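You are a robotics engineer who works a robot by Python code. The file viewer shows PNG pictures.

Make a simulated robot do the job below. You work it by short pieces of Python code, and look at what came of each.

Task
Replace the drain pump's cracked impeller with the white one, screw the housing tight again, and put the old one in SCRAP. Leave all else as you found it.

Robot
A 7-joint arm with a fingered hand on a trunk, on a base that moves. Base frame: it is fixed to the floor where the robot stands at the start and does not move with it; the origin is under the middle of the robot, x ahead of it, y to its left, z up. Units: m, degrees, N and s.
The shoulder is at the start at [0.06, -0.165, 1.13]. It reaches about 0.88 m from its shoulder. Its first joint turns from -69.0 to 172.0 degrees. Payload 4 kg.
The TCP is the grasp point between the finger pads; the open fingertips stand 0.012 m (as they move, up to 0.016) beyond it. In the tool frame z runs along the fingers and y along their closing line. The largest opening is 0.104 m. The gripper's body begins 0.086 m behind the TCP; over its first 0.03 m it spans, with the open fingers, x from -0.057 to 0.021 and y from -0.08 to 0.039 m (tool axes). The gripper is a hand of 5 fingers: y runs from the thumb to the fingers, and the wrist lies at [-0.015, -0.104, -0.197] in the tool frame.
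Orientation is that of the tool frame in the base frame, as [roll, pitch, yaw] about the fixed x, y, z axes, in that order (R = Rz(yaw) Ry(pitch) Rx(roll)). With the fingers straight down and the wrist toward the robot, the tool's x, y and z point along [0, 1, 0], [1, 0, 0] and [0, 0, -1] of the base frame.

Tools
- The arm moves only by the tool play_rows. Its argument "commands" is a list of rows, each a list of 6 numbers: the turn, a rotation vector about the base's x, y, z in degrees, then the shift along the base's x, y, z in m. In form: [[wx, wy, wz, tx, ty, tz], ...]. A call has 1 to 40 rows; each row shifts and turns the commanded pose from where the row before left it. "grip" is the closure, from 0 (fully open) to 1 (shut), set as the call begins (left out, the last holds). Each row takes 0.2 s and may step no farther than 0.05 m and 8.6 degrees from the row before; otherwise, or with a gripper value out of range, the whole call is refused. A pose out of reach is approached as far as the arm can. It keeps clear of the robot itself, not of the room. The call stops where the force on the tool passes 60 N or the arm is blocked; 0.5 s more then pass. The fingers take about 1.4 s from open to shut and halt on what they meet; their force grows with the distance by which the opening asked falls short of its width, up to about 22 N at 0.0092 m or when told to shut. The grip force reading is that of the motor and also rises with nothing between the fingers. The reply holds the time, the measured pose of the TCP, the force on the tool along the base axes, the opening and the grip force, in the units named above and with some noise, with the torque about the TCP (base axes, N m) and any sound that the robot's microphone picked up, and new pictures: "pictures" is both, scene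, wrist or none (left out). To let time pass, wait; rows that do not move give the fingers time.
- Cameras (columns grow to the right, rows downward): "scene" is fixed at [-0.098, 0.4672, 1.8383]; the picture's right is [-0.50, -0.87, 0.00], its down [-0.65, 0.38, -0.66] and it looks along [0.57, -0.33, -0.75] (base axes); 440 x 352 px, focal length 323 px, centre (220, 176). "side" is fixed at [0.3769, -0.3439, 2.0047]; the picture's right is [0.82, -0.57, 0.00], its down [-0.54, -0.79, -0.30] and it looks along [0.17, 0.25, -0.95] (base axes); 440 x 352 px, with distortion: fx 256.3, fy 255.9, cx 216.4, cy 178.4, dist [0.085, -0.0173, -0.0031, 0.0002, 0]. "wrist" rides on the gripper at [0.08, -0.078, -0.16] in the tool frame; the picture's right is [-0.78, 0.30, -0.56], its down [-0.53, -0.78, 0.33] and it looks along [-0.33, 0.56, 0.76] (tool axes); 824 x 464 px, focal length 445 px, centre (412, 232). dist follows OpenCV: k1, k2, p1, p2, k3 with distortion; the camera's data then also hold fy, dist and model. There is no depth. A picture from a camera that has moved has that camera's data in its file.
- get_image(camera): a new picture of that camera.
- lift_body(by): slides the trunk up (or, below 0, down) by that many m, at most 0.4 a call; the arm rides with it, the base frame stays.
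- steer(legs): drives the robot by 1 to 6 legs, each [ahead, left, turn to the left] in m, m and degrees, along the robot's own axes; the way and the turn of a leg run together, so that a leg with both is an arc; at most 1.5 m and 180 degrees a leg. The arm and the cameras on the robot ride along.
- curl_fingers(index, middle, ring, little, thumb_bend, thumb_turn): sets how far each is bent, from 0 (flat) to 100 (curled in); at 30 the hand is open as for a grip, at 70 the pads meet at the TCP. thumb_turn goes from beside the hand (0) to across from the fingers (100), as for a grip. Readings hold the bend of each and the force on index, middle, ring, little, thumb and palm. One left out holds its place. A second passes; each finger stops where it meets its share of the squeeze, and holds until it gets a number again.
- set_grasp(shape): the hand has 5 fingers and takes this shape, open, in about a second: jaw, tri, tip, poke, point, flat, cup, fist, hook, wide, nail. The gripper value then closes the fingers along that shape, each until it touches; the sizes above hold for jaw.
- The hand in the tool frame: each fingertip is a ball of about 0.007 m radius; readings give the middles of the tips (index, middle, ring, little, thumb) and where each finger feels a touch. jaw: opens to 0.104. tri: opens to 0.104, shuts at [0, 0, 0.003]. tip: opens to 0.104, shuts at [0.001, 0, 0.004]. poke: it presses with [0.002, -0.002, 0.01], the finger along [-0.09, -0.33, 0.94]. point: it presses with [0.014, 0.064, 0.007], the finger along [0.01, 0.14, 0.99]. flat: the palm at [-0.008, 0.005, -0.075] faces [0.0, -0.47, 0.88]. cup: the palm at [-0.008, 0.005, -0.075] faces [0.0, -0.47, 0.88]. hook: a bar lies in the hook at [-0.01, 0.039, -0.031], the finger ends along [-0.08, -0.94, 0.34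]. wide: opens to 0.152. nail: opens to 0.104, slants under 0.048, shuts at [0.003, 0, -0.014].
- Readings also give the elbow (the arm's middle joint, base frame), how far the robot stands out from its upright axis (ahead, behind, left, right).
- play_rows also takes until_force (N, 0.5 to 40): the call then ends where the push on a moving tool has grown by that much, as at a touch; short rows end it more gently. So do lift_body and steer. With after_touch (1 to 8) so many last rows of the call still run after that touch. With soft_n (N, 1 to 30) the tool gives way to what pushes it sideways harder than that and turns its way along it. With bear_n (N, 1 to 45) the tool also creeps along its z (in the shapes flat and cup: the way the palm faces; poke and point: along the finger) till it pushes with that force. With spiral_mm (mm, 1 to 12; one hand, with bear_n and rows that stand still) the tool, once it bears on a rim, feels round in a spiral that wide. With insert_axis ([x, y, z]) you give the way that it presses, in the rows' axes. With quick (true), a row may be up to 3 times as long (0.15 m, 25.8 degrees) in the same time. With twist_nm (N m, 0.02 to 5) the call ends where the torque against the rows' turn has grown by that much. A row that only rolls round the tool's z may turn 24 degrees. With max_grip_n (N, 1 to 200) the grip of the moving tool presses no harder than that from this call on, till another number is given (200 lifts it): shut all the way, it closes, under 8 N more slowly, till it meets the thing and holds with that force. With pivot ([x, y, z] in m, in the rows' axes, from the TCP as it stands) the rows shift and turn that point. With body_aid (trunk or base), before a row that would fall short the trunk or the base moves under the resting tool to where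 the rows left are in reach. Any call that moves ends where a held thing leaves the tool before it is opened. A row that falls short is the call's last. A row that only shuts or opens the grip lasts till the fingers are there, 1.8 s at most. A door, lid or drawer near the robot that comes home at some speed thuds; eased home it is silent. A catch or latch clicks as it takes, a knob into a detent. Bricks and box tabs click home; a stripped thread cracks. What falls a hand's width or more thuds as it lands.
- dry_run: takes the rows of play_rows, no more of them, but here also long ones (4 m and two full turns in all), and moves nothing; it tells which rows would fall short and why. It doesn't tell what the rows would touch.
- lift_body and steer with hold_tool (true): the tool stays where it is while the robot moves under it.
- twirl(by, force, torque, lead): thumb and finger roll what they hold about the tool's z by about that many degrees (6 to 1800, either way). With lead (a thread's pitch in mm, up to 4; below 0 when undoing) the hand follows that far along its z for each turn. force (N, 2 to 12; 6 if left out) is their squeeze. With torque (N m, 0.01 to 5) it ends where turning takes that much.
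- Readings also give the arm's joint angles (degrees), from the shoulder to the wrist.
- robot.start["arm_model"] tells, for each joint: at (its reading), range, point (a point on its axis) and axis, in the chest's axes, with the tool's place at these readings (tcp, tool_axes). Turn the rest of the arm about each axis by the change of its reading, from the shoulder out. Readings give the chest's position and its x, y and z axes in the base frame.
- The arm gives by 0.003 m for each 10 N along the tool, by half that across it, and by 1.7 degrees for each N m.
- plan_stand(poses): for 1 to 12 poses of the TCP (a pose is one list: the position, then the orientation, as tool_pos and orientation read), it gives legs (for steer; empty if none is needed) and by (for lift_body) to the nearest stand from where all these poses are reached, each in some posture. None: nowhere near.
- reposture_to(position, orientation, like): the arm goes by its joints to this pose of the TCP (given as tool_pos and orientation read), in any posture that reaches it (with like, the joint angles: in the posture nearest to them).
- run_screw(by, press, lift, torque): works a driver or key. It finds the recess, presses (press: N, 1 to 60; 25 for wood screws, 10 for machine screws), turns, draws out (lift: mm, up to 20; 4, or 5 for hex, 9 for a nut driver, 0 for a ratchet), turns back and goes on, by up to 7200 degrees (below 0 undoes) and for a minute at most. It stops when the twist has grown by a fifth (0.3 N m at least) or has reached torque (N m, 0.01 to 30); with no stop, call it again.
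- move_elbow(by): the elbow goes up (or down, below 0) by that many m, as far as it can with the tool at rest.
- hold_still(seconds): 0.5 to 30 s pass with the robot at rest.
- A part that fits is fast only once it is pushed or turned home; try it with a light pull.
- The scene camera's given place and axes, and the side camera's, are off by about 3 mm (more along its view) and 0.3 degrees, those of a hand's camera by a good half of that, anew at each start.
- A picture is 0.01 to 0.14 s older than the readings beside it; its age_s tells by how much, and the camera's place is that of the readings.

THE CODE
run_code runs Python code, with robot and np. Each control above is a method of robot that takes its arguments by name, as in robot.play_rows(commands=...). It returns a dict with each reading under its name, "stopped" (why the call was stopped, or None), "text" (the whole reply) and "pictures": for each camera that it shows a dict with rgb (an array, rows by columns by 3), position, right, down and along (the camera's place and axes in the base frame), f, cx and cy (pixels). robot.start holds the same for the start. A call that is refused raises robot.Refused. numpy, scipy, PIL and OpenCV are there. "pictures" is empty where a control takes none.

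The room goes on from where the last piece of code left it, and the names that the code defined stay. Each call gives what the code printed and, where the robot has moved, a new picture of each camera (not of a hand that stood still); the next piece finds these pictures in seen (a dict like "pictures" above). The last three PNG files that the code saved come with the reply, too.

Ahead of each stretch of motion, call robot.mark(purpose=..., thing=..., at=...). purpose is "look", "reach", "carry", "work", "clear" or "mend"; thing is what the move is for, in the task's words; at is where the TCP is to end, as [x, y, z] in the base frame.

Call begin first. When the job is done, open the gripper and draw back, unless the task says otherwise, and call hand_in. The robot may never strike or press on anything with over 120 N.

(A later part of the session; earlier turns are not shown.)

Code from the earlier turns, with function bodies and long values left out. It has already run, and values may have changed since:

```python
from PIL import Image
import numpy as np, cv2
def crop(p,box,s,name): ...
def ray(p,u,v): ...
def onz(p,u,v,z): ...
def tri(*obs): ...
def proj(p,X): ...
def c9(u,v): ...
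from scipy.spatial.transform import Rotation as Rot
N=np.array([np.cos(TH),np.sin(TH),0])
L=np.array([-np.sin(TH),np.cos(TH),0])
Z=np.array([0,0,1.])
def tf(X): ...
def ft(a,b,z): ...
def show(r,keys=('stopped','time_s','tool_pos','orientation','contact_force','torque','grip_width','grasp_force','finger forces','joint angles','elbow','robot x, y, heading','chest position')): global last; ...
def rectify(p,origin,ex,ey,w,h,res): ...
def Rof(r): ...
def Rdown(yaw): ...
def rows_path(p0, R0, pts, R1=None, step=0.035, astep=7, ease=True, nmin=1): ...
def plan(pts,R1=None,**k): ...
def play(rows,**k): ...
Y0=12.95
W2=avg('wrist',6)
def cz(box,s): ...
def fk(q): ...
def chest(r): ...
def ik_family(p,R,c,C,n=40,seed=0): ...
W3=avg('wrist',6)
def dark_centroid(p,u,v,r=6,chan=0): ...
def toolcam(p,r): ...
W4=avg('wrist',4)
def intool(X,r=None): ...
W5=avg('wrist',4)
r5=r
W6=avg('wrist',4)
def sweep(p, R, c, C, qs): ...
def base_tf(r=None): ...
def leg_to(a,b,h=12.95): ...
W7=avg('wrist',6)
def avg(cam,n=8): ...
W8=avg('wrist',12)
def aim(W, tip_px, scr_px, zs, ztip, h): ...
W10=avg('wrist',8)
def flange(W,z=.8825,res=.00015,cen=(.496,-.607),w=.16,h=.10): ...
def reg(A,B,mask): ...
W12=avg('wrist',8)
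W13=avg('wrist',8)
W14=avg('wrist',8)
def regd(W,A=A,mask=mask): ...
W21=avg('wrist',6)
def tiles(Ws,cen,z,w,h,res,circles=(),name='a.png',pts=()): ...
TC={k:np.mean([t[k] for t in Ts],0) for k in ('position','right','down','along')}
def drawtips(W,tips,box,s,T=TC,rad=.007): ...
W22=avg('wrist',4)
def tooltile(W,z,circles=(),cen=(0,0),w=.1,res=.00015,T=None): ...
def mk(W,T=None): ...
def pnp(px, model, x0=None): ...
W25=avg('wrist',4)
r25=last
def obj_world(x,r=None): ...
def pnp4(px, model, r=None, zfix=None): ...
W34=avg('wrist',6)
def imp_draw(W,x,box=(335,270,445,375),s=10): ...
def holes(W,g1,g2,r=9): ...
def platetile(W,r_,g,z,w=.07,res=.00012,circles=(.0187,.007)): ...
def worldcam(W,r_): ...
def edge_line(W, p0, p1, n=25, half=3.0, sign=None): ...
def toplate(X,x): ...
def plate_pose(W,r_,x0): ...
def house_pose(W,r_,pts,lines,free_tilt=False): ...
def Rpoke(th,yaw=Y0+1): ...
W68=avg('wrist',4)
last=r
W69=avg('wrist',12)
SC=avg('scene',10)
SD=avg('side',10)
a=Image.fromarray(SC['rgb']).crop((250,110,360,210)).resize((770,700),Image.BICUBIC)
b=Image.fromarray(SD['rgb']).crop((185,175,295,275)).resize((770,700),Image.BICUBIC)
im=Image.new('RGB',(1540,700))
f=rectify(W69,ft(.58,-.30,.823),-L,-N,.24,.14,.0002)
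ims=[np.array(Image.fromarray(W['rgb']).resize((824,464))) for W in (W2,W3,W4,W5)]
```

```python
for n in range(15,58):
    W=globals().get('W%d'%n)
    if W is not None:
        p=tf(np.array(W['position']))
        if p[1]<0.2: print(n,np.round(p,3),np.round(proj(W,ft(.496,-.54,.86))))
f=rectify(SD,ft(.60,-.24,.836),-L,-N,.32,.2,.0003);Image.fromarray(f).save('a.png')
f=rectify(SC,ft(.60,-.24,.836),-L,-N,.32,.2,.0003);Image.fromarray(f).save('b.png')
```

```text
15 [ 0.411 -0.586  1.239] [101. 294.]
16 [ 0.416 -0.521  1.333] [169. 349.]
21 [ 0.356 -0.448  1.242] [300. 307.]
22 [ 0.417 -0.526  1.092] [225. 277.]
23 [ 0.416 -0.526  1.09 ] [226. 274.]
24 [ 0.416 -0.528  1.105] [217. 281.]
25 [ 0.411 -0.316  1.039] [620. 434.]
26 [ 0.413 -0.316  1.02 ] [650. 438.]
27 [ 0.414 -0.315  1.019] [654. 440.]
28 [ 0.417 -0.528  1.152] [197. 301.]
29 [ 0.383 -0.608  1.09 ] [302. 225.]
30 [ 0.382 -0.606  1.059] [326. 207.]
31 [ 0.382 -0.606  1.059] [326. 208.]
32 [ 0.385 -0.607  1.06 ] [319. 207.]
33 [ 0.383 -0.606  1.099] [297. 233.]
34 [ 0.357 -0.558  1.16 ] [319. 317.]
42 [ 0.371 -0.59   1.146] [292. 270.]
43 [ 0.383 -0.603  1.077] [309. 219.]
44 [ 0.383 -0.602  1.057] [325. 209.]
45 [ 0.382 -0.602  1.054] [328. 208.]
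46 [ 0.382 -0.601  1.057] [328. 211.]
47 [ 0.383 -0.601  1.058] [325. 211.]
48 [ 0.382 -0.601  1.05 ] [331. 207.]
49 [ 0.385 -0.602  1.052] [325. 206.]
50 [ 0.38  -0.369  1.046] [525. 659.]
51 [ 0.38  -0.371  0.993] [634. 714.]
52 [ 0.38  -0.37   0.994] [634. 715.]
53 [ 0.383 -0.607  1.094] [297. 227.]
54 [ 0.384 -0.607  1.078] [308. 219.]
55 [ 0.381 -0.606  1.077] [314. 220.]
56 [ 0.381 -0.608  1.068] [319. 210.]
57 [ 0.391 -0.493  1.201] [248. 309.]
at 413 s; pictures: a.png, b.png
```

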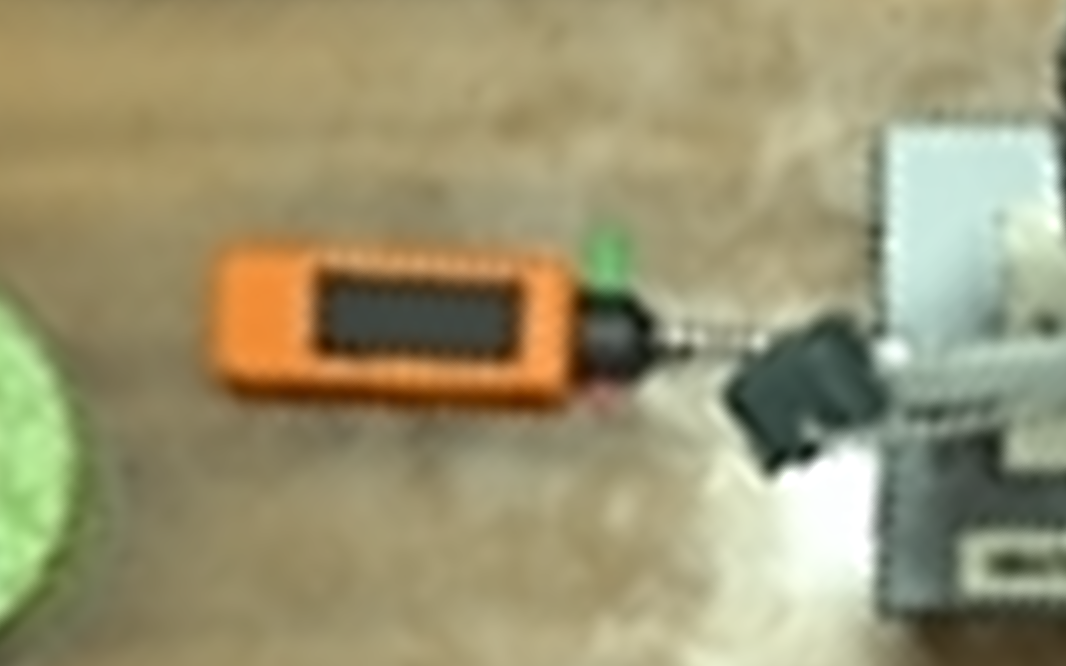

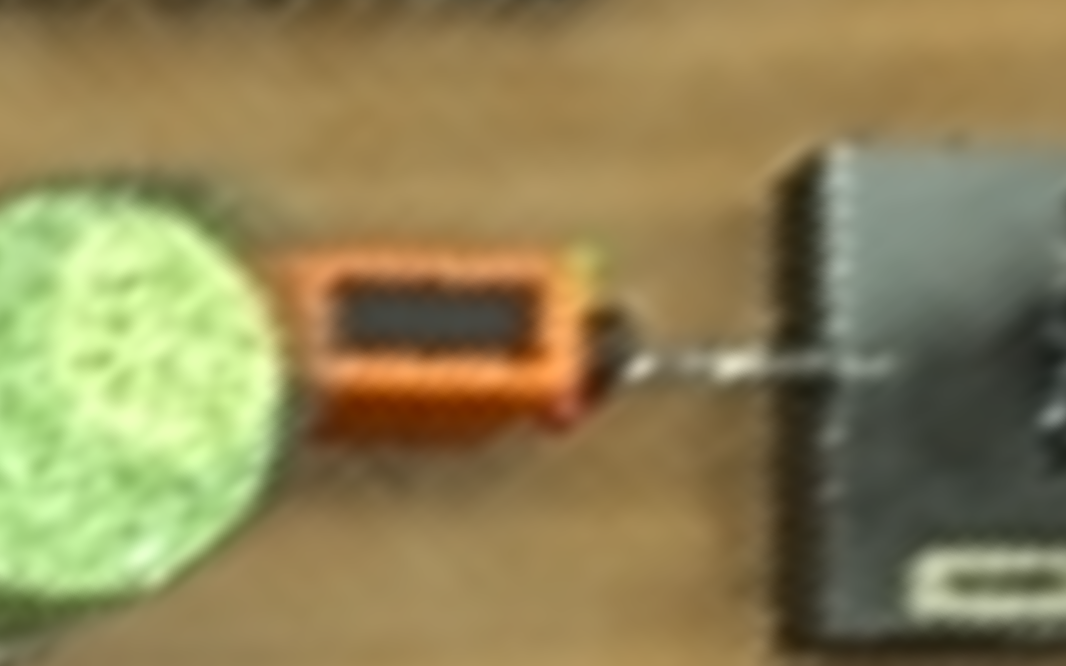

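```python
ims=[np.array(Image.fromarray(W['rgb']).resize((824,464))) for W in (W21,W22,W25,W34)]
Image.fromarray(np.vstack([np.hstack(ims[:2]),np.hstack(ims[2:])])).save('a.png')
from PIL import ImageDraw
def drawbox(W,T,cx,cy,hx,hy,z0,z1,box,s,name,extra=[]):
    im=Image.fromarray(W['rgb']).crop(box);im=im.resize((im.width*s,im.height*s),Image.BICUBIC);d=ImageDraw.Draw(im)
    P=lambda X:tuple((np.array(proj(T,X))-box[:2])*s)
    c=[(cx+a*hx,cy+b*hy) for a,b in((1,1),(1,-1),(-1,-1),(-1,1))]
    for i in range(4):
        for z in(z0,z1): d.line([P([*c[i],z]),P([*c[(i+1)%4],z])],fill=(0,0,255))
        d.line([P([*c[i],z0]),P([*c[i],z1])],fill=(0,0,255))
    for X in extra:
        u,v=P(X);d.ellipse([u-3,v-3,u+3,v+3],outline=(255,0,255))
    im.save(name)
drawbox(W4,toolcam(W4,r5) ,0,0,.018,.02,-.033,.075,(260,190,560,450),4,'b.png')
crop(W3,(260,170,400,310),7,'c.png')
for W,nm in((W8,'out'),(W68,'in')):
    pass
print(onz(TC,240+125/2,190+415/2,.083),onz(TC,240+(1425-1280)/2,190+(890-520)/2,.083))
```

```text
[-0.0012 -0.0313  0.083 ] [-0.0012 -0.0187  0.083 ]
at 413 s; pictures: a.png, b.png, c.png
```

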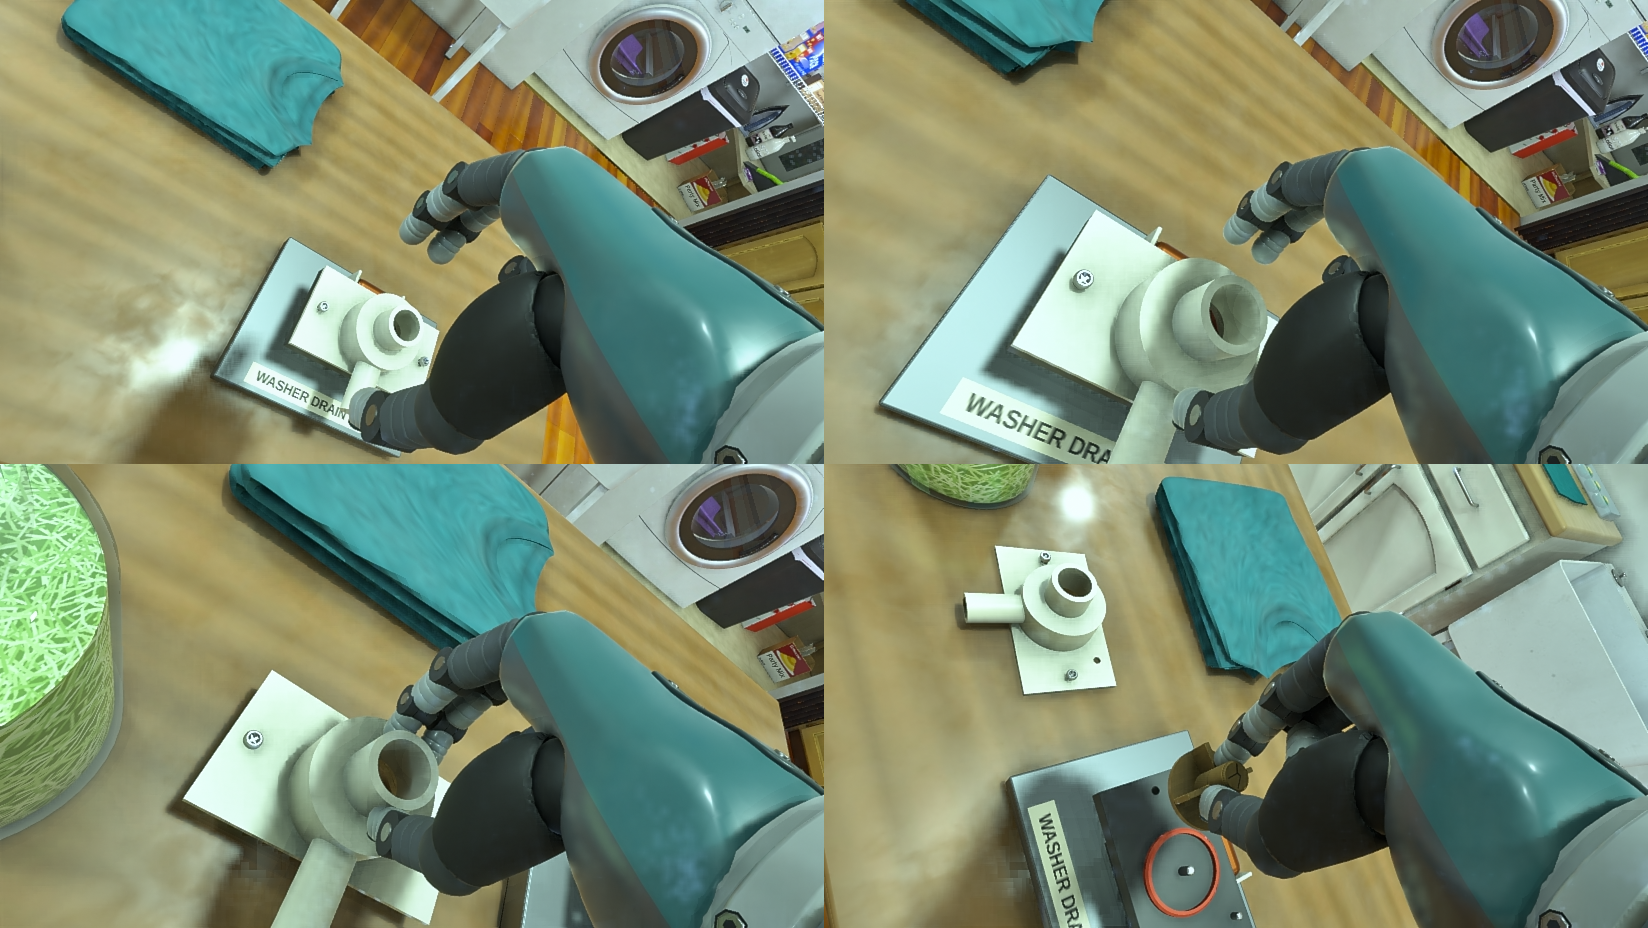

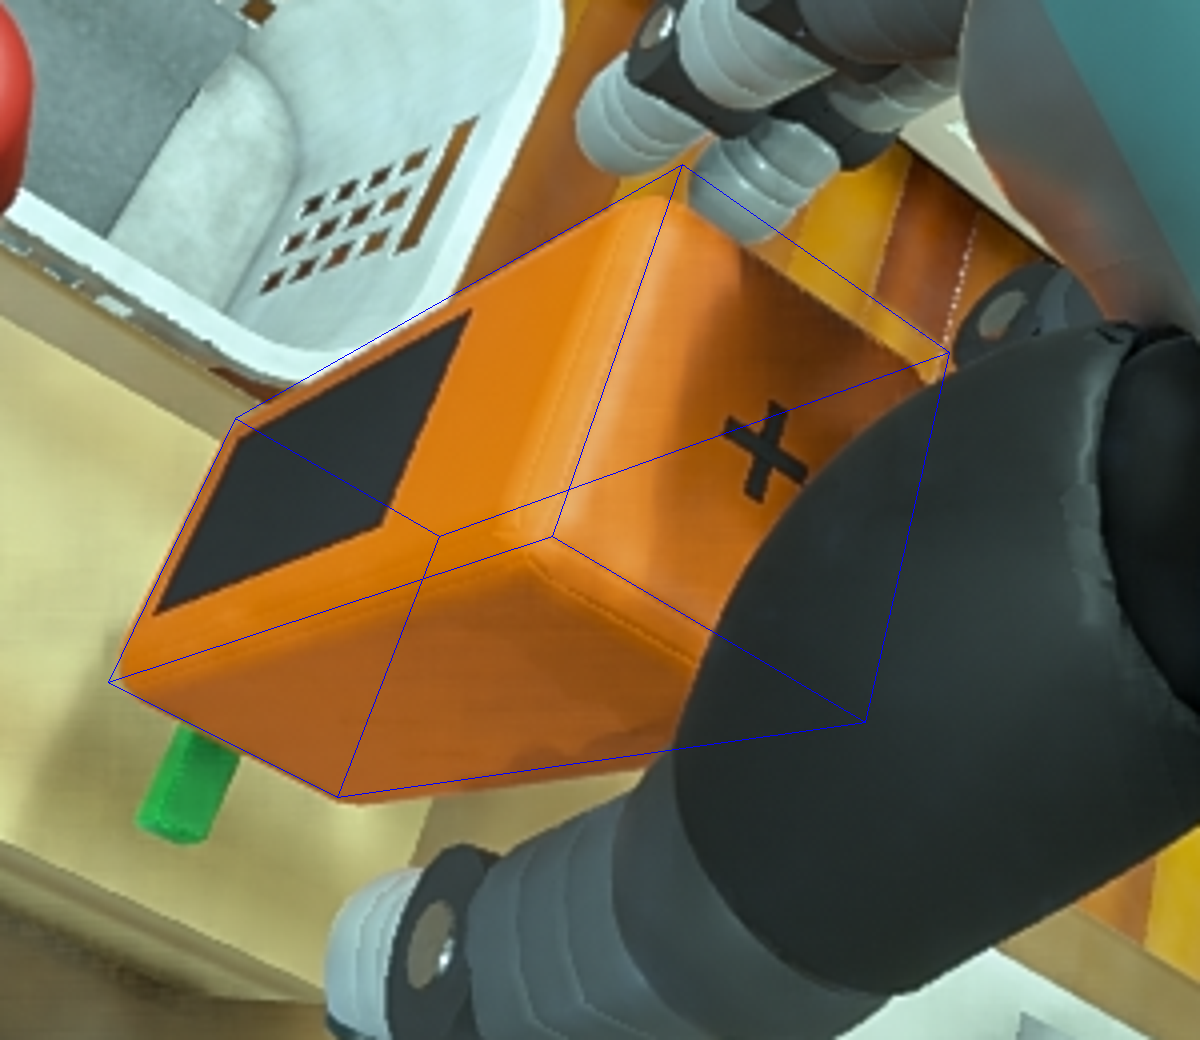

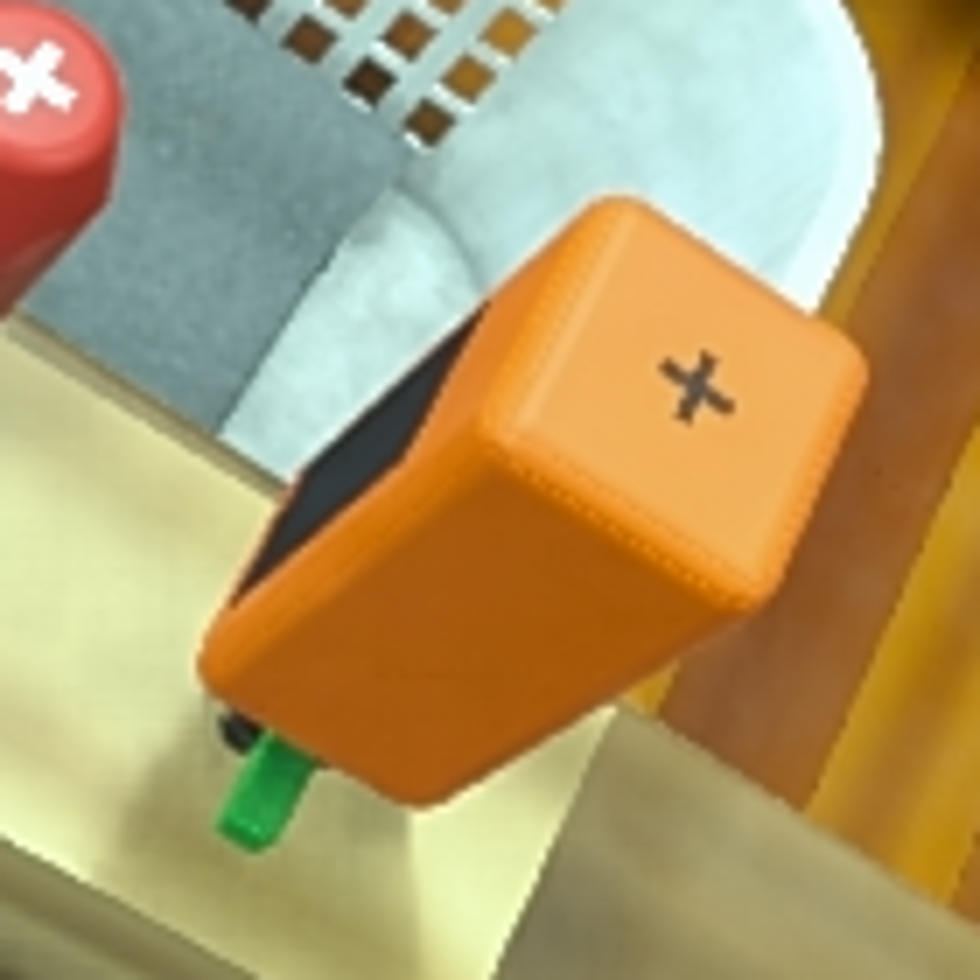

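```python
f=rectify(SD,ft(.60,-.12,.915),-L,-N,.32,.24,.0004)
im=Image.fromarray(f);d=ImageDraw.Draw(im)
u,v=(-.12+.213)/.0004,(.60-.453)/.0004;d.ellipse([u-.055/.0004,v-.055/.0004,u+.055/.0004,v+.055/.0004],outline='red');im.save('a.png')
print(Rdown(Y0).as_matrix().round(2))
def yawpath(p0,R0,pts,dyaw,R1,step=.035,astep=8):
    # like rows_path, but the turn goes the given way round (dyaw about Z first, the small rest spread too)
    n=max(len(rows_path(p0,R0,pts,None,step=step)),int(np.ceil(abs(dyaw)/astep))+2)
    base=rows_path(p0,R0,pts,None,step=step,nmin=n-2)
    sh=np.array(base)[:,3:];n=len(sh)
    wt=np.r_[.45,np.ones(n-3),.55,.2];u=np.r_[0,np.cumsum(wt)/wt.sum()]
    rest=(R1*(Rot.from_euler('z',dyaw,degrees=True)*R0).inv()).as_rotvec()
    Rs=[Rot.from_rotvec(rest*t)*Rot.from_euler('z',dyaw*t,degrees=True)*R0 for t in u]
    return [list(map(float,np.r_[(Rs[i+1]*Rs[i].inv()).as_rotvec(degrees=True),sh[i]])) for i in range(n)]
p0=np.array(last['tool_pos']);R0=Rof(last)
Rb=Rdown(Y0+164)
pb=ft(.5095,-.4135,.826)
for tgt,Rt,dy in ((pb,Rb,164),(ft(.505,-.335,.826),Rdown(Y0+180),180),(ft(.515,-.532,1.04),Rdown(Y0+180),180),(pb,Rdown(Y0-196),-196)):
    rows=yawpath(p0,R0,[tgt+[0,0,max(0,1.0-tgt[2])+.001],tgt],dy,Rt)
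    print(len(rows),robot.dry_run(commands=rows)['text'][:700],'\n')
print(robot.start['arm_model'])
```

```text
[[-0.22  0.97  0.  ]
 [ 0.97  0.22  0.  ]
 [ 0.    0.   -1.  ]]
23 would fall short: row 23 (row 23: the arm is stretched; short by 0.004 m and 2.0 degrees; the last pose is in reach with the trunk moved by -0.15 m; with body_aid the robot looks for a place from which the rows are in reach)
fingertips at the last pose, as now bent (base frame): [[0.585, -0.297, 0.822], [0.591, -0.278, 0.824], [0.596, -0.263, 0.89], [0.597, -0.252, 0.895], [0.586, -0.288, 0.825]] 

25 would fall short: row 22, 23, 24 (row 22: the arm is stretched; short by 0.005 m and 2.0 degrees; the last pose is in reach with the trunk moved by -0.05 m; with body_aid the robot looks for a place from which the rows are in reach)
fingertips at the last pose, as now bent (base frame): [[0.565, -0.222, 0.822], [0.566, -0.202, 0.824], [0.567, -0.187, 0.89], [0.565, -0.175, 0.895], [0.564, -0.213, 0.825]] 

25 every row is in reach
fingertips at the last pose, as now bent (base frame): [[0.619, -0.411, 1.036], [0.62, -0.392, 1.038], [0.62, -0.376, 1.104], [0.618, -0.364, 1.109], [0.618, -0.402, 1.039]] 

27 would fall short: row 17, 18, 19, 20, 21, 22, 23, 24, 25 (row 17: joint 6, 7 at its end (1 is at the shoulder); short by 0.01 m and 7.0 degrees; the last pose is in reach with the trunk moved by -0.15 m; with body_aid the robot looks for a place from which the rows are in reach)
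fingertips at the last pose, as now bent (base frame): [[0.585, -0.297, 0.822], [0.591, -0.278, 0.824], [0.596, -0.263, 0.89], [0.598, -0.252, 0.895], [0.587, -0.288, 0.825]] 

{'at': [-18.32, 58.43, 72.91, 134.24, 86.25, -111.54, 14.55], 'range': [[-66.0, 170.0], [-23.0, 147.0], [-147.0, 147.0], [2.0, 144.0], [-164.0, 164.0], [-115.0, 115.0], [-172.0, 172.0]], 'point': [[0.0595, -0.0907, 0.0003], [0.0595, -0.1607, 0.0005], [0.0428, -0.2478, -0.0498], [0.0143, -0.461, -0.1537], [0.0704, -0.4557, -0.0658], [0.1787, -0.4036, 0.1156], [0.2118, -0.4039, 0.0717]], 'axis': [[0.0, -1.0, 0.0038], [-0.9494, 0.0012, 0.314], [-0.1644, -0.8539, -0.4937], [-0.8289, -0.1517, 0.5384], [0.4977, 0.2392, 0.8337], [0.2004, -0.9669, 0.1577], [0.6021, -0.0054, -0.7984]], 'slides': [False, False, False, False, False, False, False], 'tcp': [0.2832, -0.3899, -0.0817], 'tool_axes': [[0.0001, 1.0, -0.0067], [1.0, -0.0001, 0.0004], [0.0004, -0.0067, -1.0]]}
at 416 s; pictures: scene, wrist, side, a.png
```

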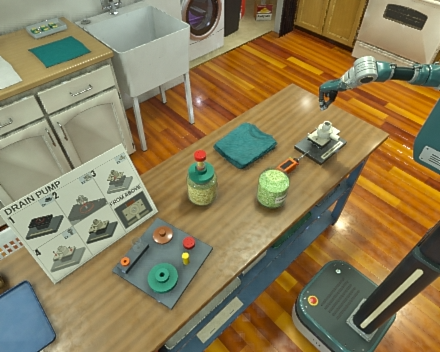

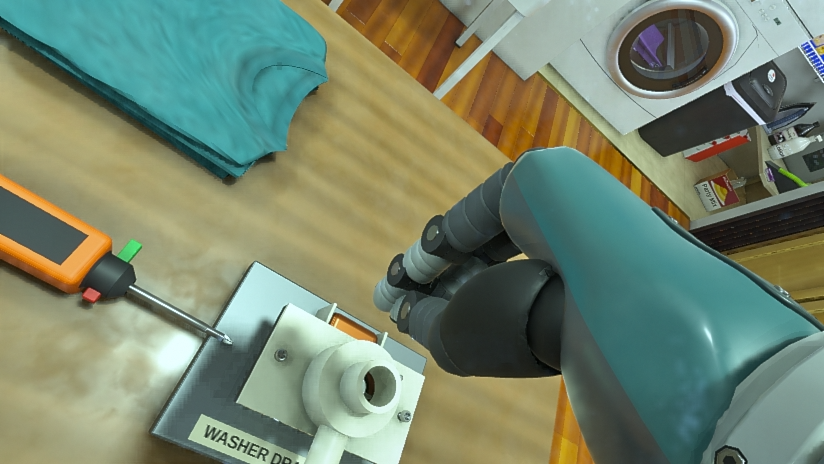

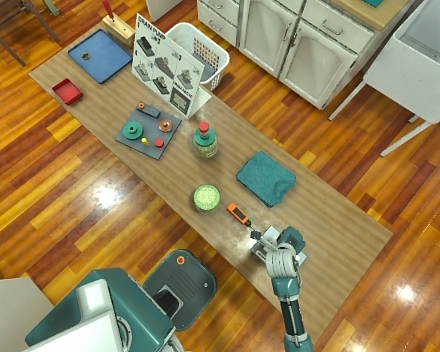

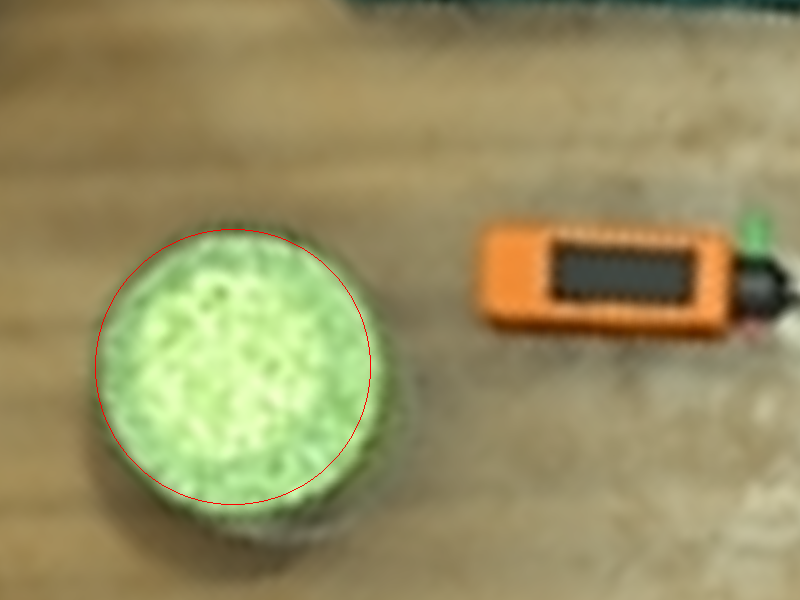

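```python
p0=np.array(last['tool_pos']);R0=Rof(last)
Rb=Rdown(Y0+163);pb=ft(.5095,-.4135,.826)
over=pb+[0,0,1.03-.826]
rows=yawpath(p0,R0,[over],163,Rb)
print(len(rows),robot.dry_run(commands=rows)['text'][:200])
robot.mark(purpose='mend',thing="fallen driver's direction bar",at=list(map(float,pb)))
r=robot.set_grasp(shape='tip');last=r
p0=np.array(last['tool_pos']);R0=Rof(last)
rows=yawpath(p0,R0,[over],163,Rb)
r=play(rows,grip=.22)
r=robot.lift_body(by=-.15);show(r);print(r['fingertips'])
W70=avg('wrist',6);r70=r
f=rectify(worldcam(W70,r70),ft(.58,-.30,.822),-L,-N,.24,.14,.0002);Image.fromarray(f).save('b.png')
```

```text
23 every row is in reach
fingertips at the last pose, as now bent (base frame): [[0.586, -0.297, 1.025], [0.592, -0.279, 1.028], [0.597, -0.264, 1.094], [0.599, -0.252, 1.099], [0.587, -0.288, 1.029]]
stopped None
time_s 423.7
tool_pos [0.591, -0.2895, 1.0291]
orientation [179.7, 0.1, -93.9]
contact_force [0.2, 0.3, -0.5]
torque [0.0, 0.0, 0.02]
grip_width 0.082
grasp_force 0.0
finger forces [0.0, 0.0, 0.0, 0.1, 0.0, 0.0]
joint angles [64.6, 20.2, -72.1, 64.9, 97.4, -105.9, -117.1]
elbow [0.4948, -0.5314, 1.2509]
robot x, y, heading [0.082, -0.3584, 13.6]
chest position [0.0916, -0.3581, 1.3861]
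* joints allow a turn about the tool's z of [200.0, -70.0]
table frame [ 0.5111 -0.4146  1.0291]
stopped None
time_s 426.0
tool_pos [0.5884, -0.2881, 0.8798]
orientation [179.7, 0.1, -94.0]
contact_force [-0.2, 0.3, -0.4]
torque [0.0, -0.02, 0.0]
grip_width 0.082
grasp_force 0.1
finger forces [0.0, 0.0, 0.0, 0.0, 0.1, 0.0]
joint angles [64.9, 20.3, -72.9, 64.9, 98.0, -105.3, -117.1]
elbow [0.4961, -0.5325, 1.1055]
robot x, y, heading [0.082, -0.3584, 13.6]
chest position [0.0895, -0.3585, 1.2378]
table frame [ 0.5089 -0.4126  0.8798]
[[-0.0002, 0.0469, 0.0048], [-0.0089, -0.0035, -0.0464], [-0.025, -0.0074, -0.0558], [-0.0356, -0.0078, -0.0624], [0.0001, -0.0485, 0.0044]]
at 426 s; pictures: scene, wrist, side, b.png
```

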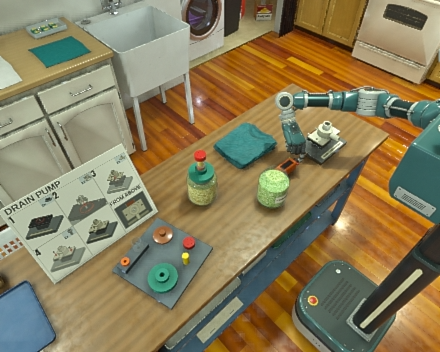

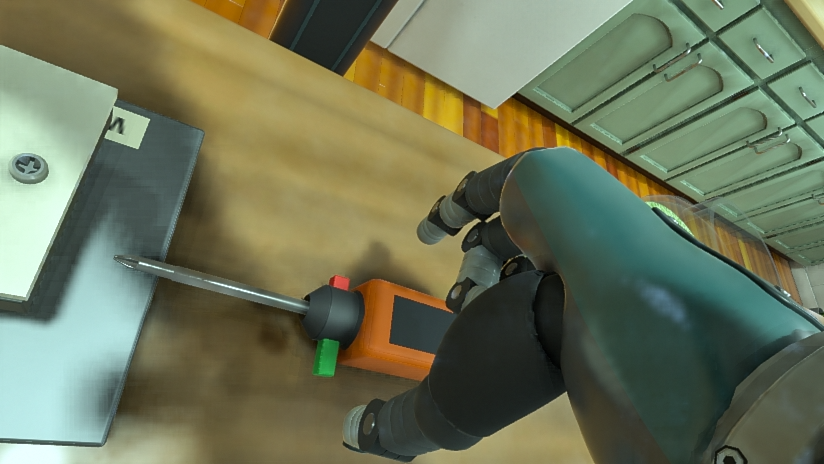

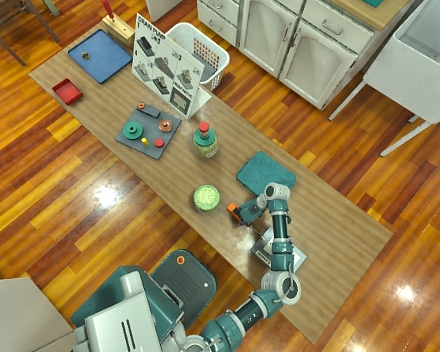

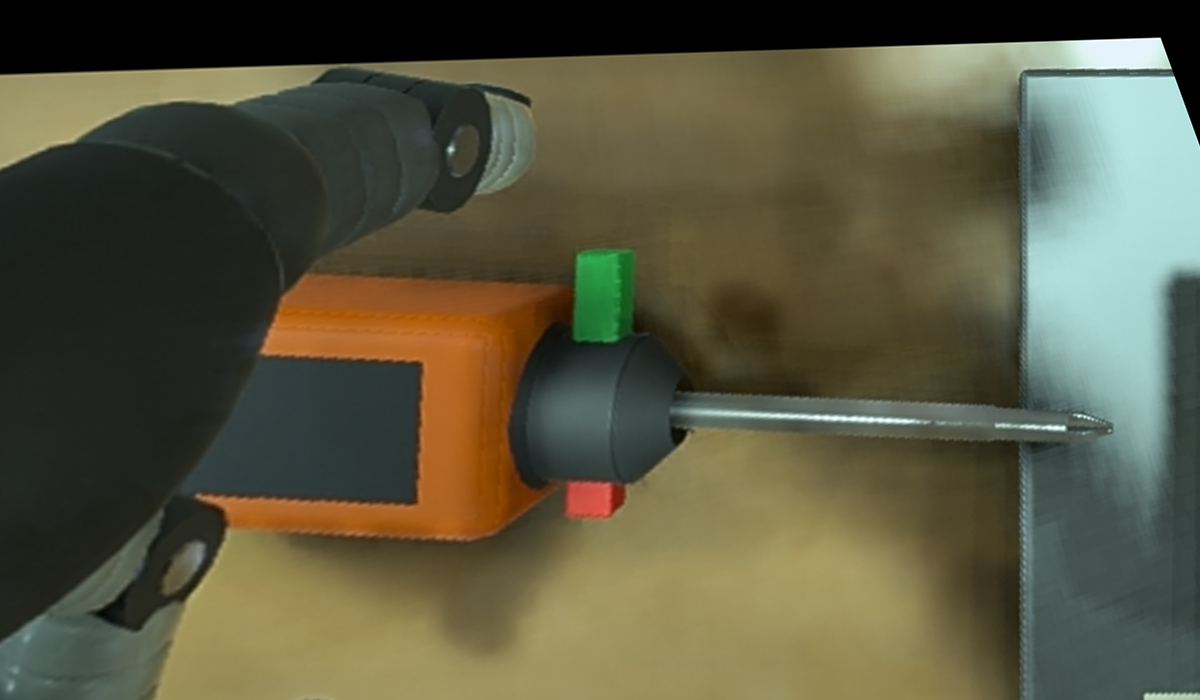

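```python
crop(W70,(0,130,90,210),10,'a.png')
pb=ft(.504,-.4125,.8265)
rows=plan([pb],Rb,step=.025)
print(robot.dry_run(commands=rows)['text'][:200])
r=play(rows,grip=.25,until_force=6)
if r['stopped'] is None:
    W71=avg('wrist',3);crop(W71,(200,170,500,464),3,'b.png')
    r=play([[0]*6],grip=.72,max_grip_n=7)
    print(r['text'])
    W72=avg('wrist',4);r72=r;crop(W72,(200,170,500,464),3,'c.png')
```

```text
every row is in reach
fingertips at the last pose, as now bent (base frame): [[0.538, -0.286, 0.822], [0.59, -0.281, 0.873], [0.594, -0.265, 0.882], [0.596, -0.254, 0.888], [0.634, -0.293, 0.823]]
stopped None
time_s 429.3
tool_pos [0.5852, -0.2907, 0.826]
orientation [-179.7, 0.2, -94.0]
contact_force [-0.9, 0.4, 0.6]
torque [0.01, 0.05, 0.01]
grip_width 0.0821
grasp_force 0.0
finger forces [0.1, 0.0, 0.0, 0.0, 0.0, 0.0]
joint angles [60.9, 18.9, -74.1, 60.8, 94.2, -101.2, -121.7]
elbow [0.4843, -0.5256, 1.0821]
robot x, y, heading [0.082, -0.3584, 13.6]
chest position [0.0896, -0.3585, 1.2377]
* joints allow a turn about the tool's z of [220.0, -70.0]
table frame [ 0.5052 -0.4145  0.826 ]
stopped None
time_s 430.8
tool_pos [0.5847, -0.2905, 0.8258]
orientation [-179.7, 0.2, -93.9]
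contact_force [-0.2, -1.0, -0.1]
torque [-0.01, -0.04, 0.03]
grip_width 0.0421
grasp_force 7.3
finger forces [4.7, 0.0, 0.0, 0.0, 4.7, 0.0]
joint angles [60.8, 18.9, -74.2, 60.9, 94.2, -101.2, -121.7]
elbow [0.4843, -0.5256, 1.0821]
robot x, y, heading [0.082, -0.3584, 13.6]
chest position [0.0896, -0.3585, 1.2377]
* mean force [-0.27, -0.22, 0.28]
* touch [[-0.0006, 0.021, 0.0036], None, None, None, [0.0012, -0.0242, 0.0035]]
* joints allow a turn about the tool's z of [220.0, -70.0]
* heard click
table frame [ 0.5047 -0.4141  0.8258]
time_s: 430.8
tool_pos: [0.5847, -0.2905, 0.8258]
orientation: [-179.7, 0.2, -93.9]
contact_force: [-0.2, -1.0, -0.1]
mean force: [-0.27, -0.22, 0.28]
torque: [-0.01, -0.04, 0.03]
grip_width: 0.0421
grasp_force: 7.3
shape: tip
bend: [55.0, 96.0, 98.0, 99.0, 53.0, 100.0]
finger forces: [4.7, 0.0, 0.0, 0.0, 4.7, 0.0]
fingertips: [[0.0003, 0.0258, 0.0048], [-0.0094, -0.0036, -0.0515], [-0.0257, -0.0061, -0.06], [-0.0362, -0.008, -0.0661], [-0.0001, -0.0289, 0.0029]]
touch: [[-0.0006, 0.021, 0.0036], -, -, -, [0.0012, -0.0242, 0.0035]]
joint angles: [60.8, 18.9, -74.2, 60.9, 94.2, -101.2, -121.7]
elbow: [0.4843, -0.5256, 1.0821]
joints allow a turn about the tool's z of: [220.0, -70.0]
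trunk travel left (down, up): [-0.732, 0.178]
robot x, y, heading: [0.082, -0.3584, 13.6]
stands out: [0.668, 0.24, 0.24, 0.336]
chest position: [0.0896, -0.3585, 1.2377]
chest axes: [[0.9723, 0.2337, -0.0031], [-0.2337, 0.9723, 0.0017], [0.0034, -0.001, 1.0]]
heard: click
at 431 s; pictures: scene, wrist, side, a.png, b.png, c.png
```

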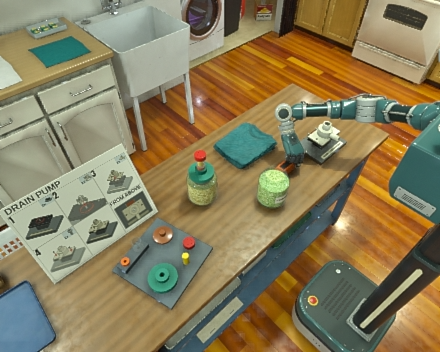

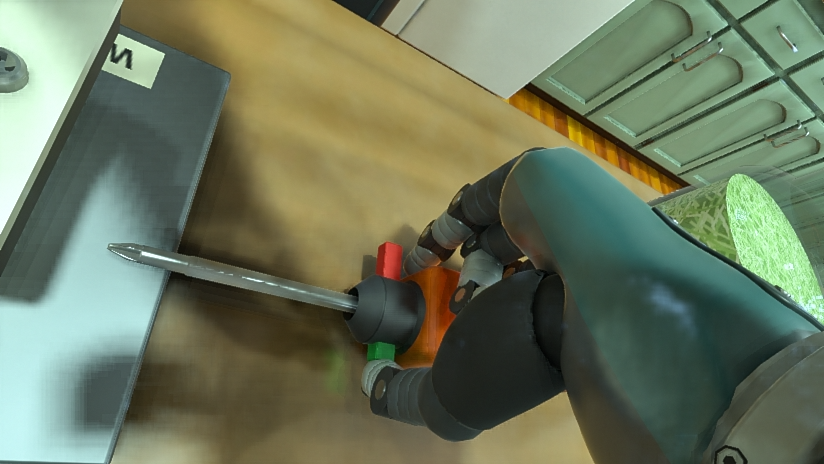

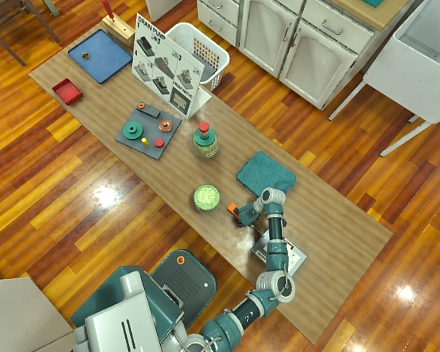

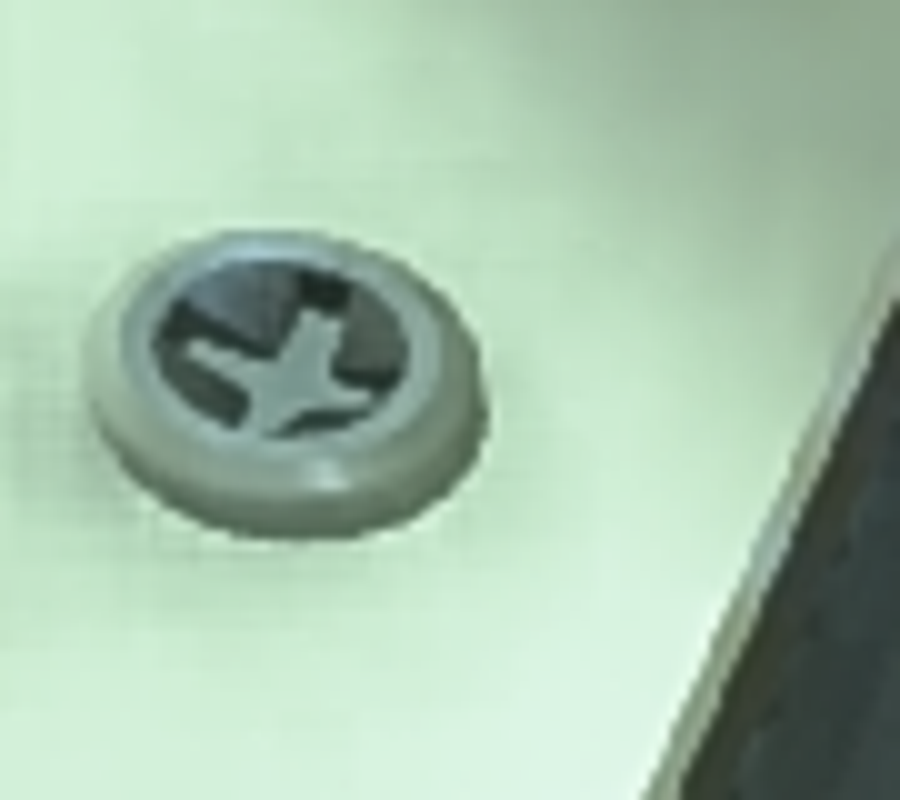

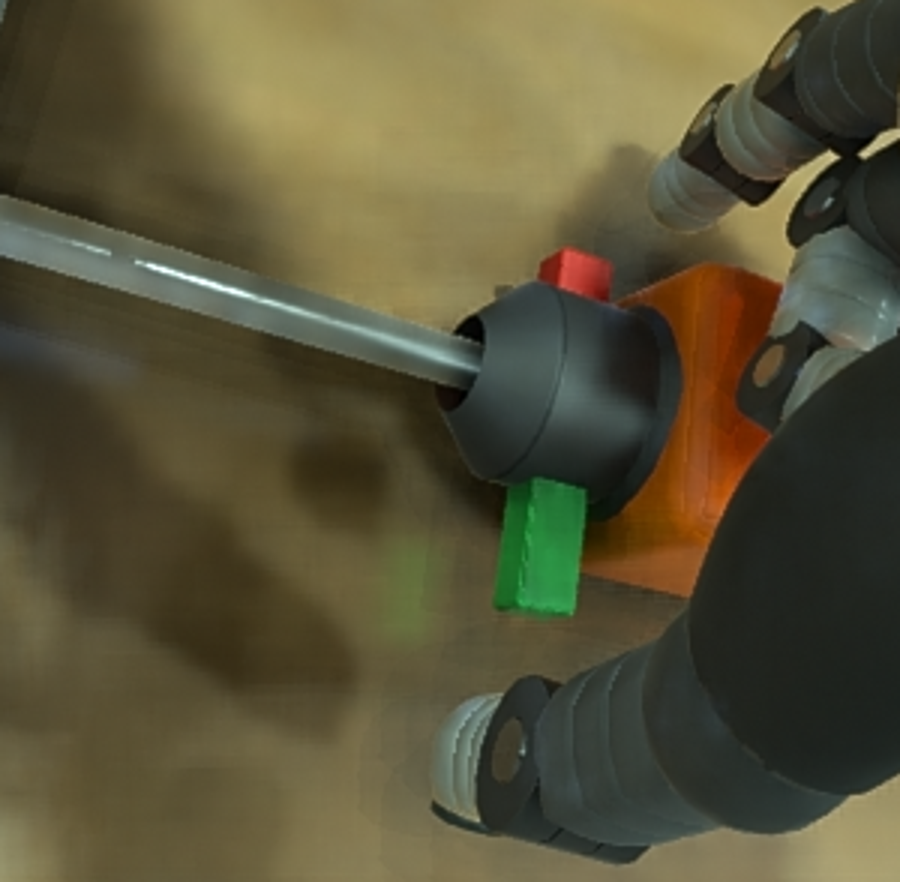

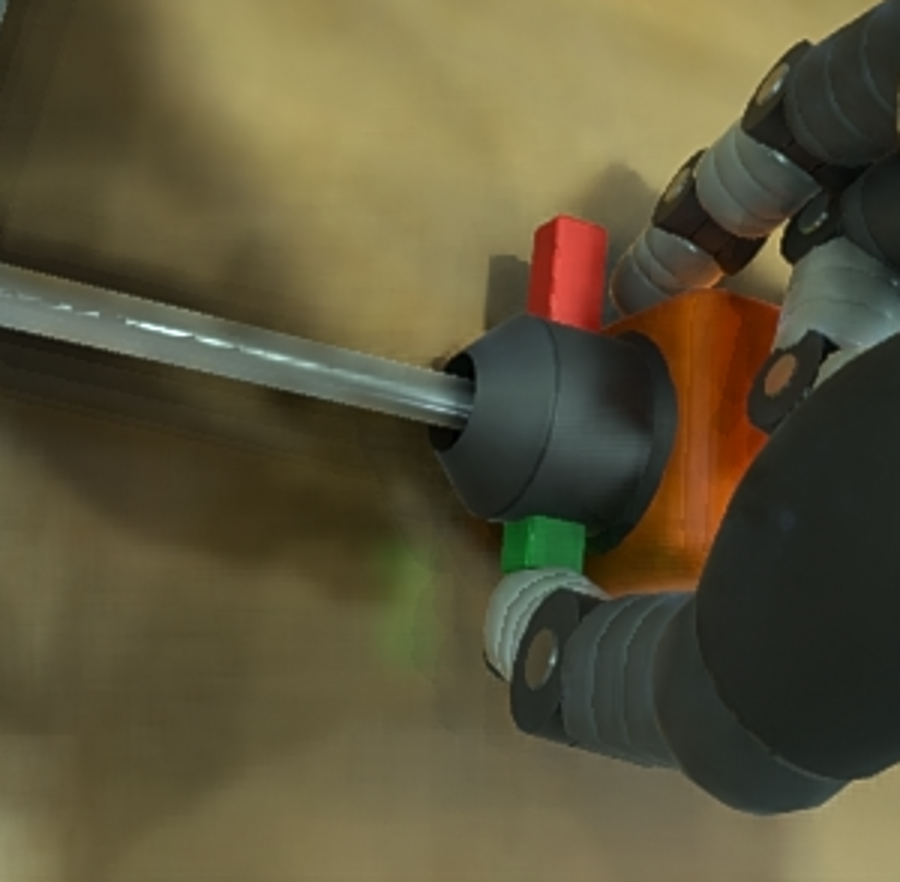

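```python
Wc=worldcam(W72,r72)
print(tf(Wc['position']))
f=rectify(Wc,ft(.58,-.30,.822),-L,-N,.24,.14,.0002)
g=rectify(Wc,ft(.54,-.535,.90),-N,-Z,.10,.06,.0001)
Image.fromarray(np.vstack([f,np.pad(g,((0,0),(0,200),(0,0)))])).save('a.png')
def circ(W,box,s,cs):
    im=Image.fromarray(W['rgb']).crop(box);im=im.resize((im.width*s,im.height*s),Image.BICUBIC);d=ImageDraw.Draw(im)
    for (a,b,z,rr,col) in cs:
        pts=[tuple((np.array(proj(W,ft(a+rr*np.cos(t),b+rr*np.sin(t),z)))-box[:2])*s) for t in np.linspace(0,2*np.pi,80)]
        d.line(pts,fill=col)
    return im
cs=[(.449,-.217,z,.061,c) for z,c in((.802,'white'),(.915,'red'),(.935,'blue'))]
a=circ(Wc,(624,130,824,340),3,cs);b=circ(SC,(245,155,305,225),9,cs);c=circ(worldcam(W25,r25),(0,0,200,420),1,cs)
im=Image.new('RGB',(1400,640));im.paste(a,(0,0));im.paste(b,(610,0));im.paste(c,(1160,0));im.save('b.png')
SD=avg('side',8)
f=rectify(SD,ft(.60,-.24,.841),-L,-N,.32,.2,.0003);Image.fromarray(f).save('c.png')
```

```text
[ 0.5548 -0.5135  0.9857]
at 431 s; pictures: a.png, b.png, c.png
```

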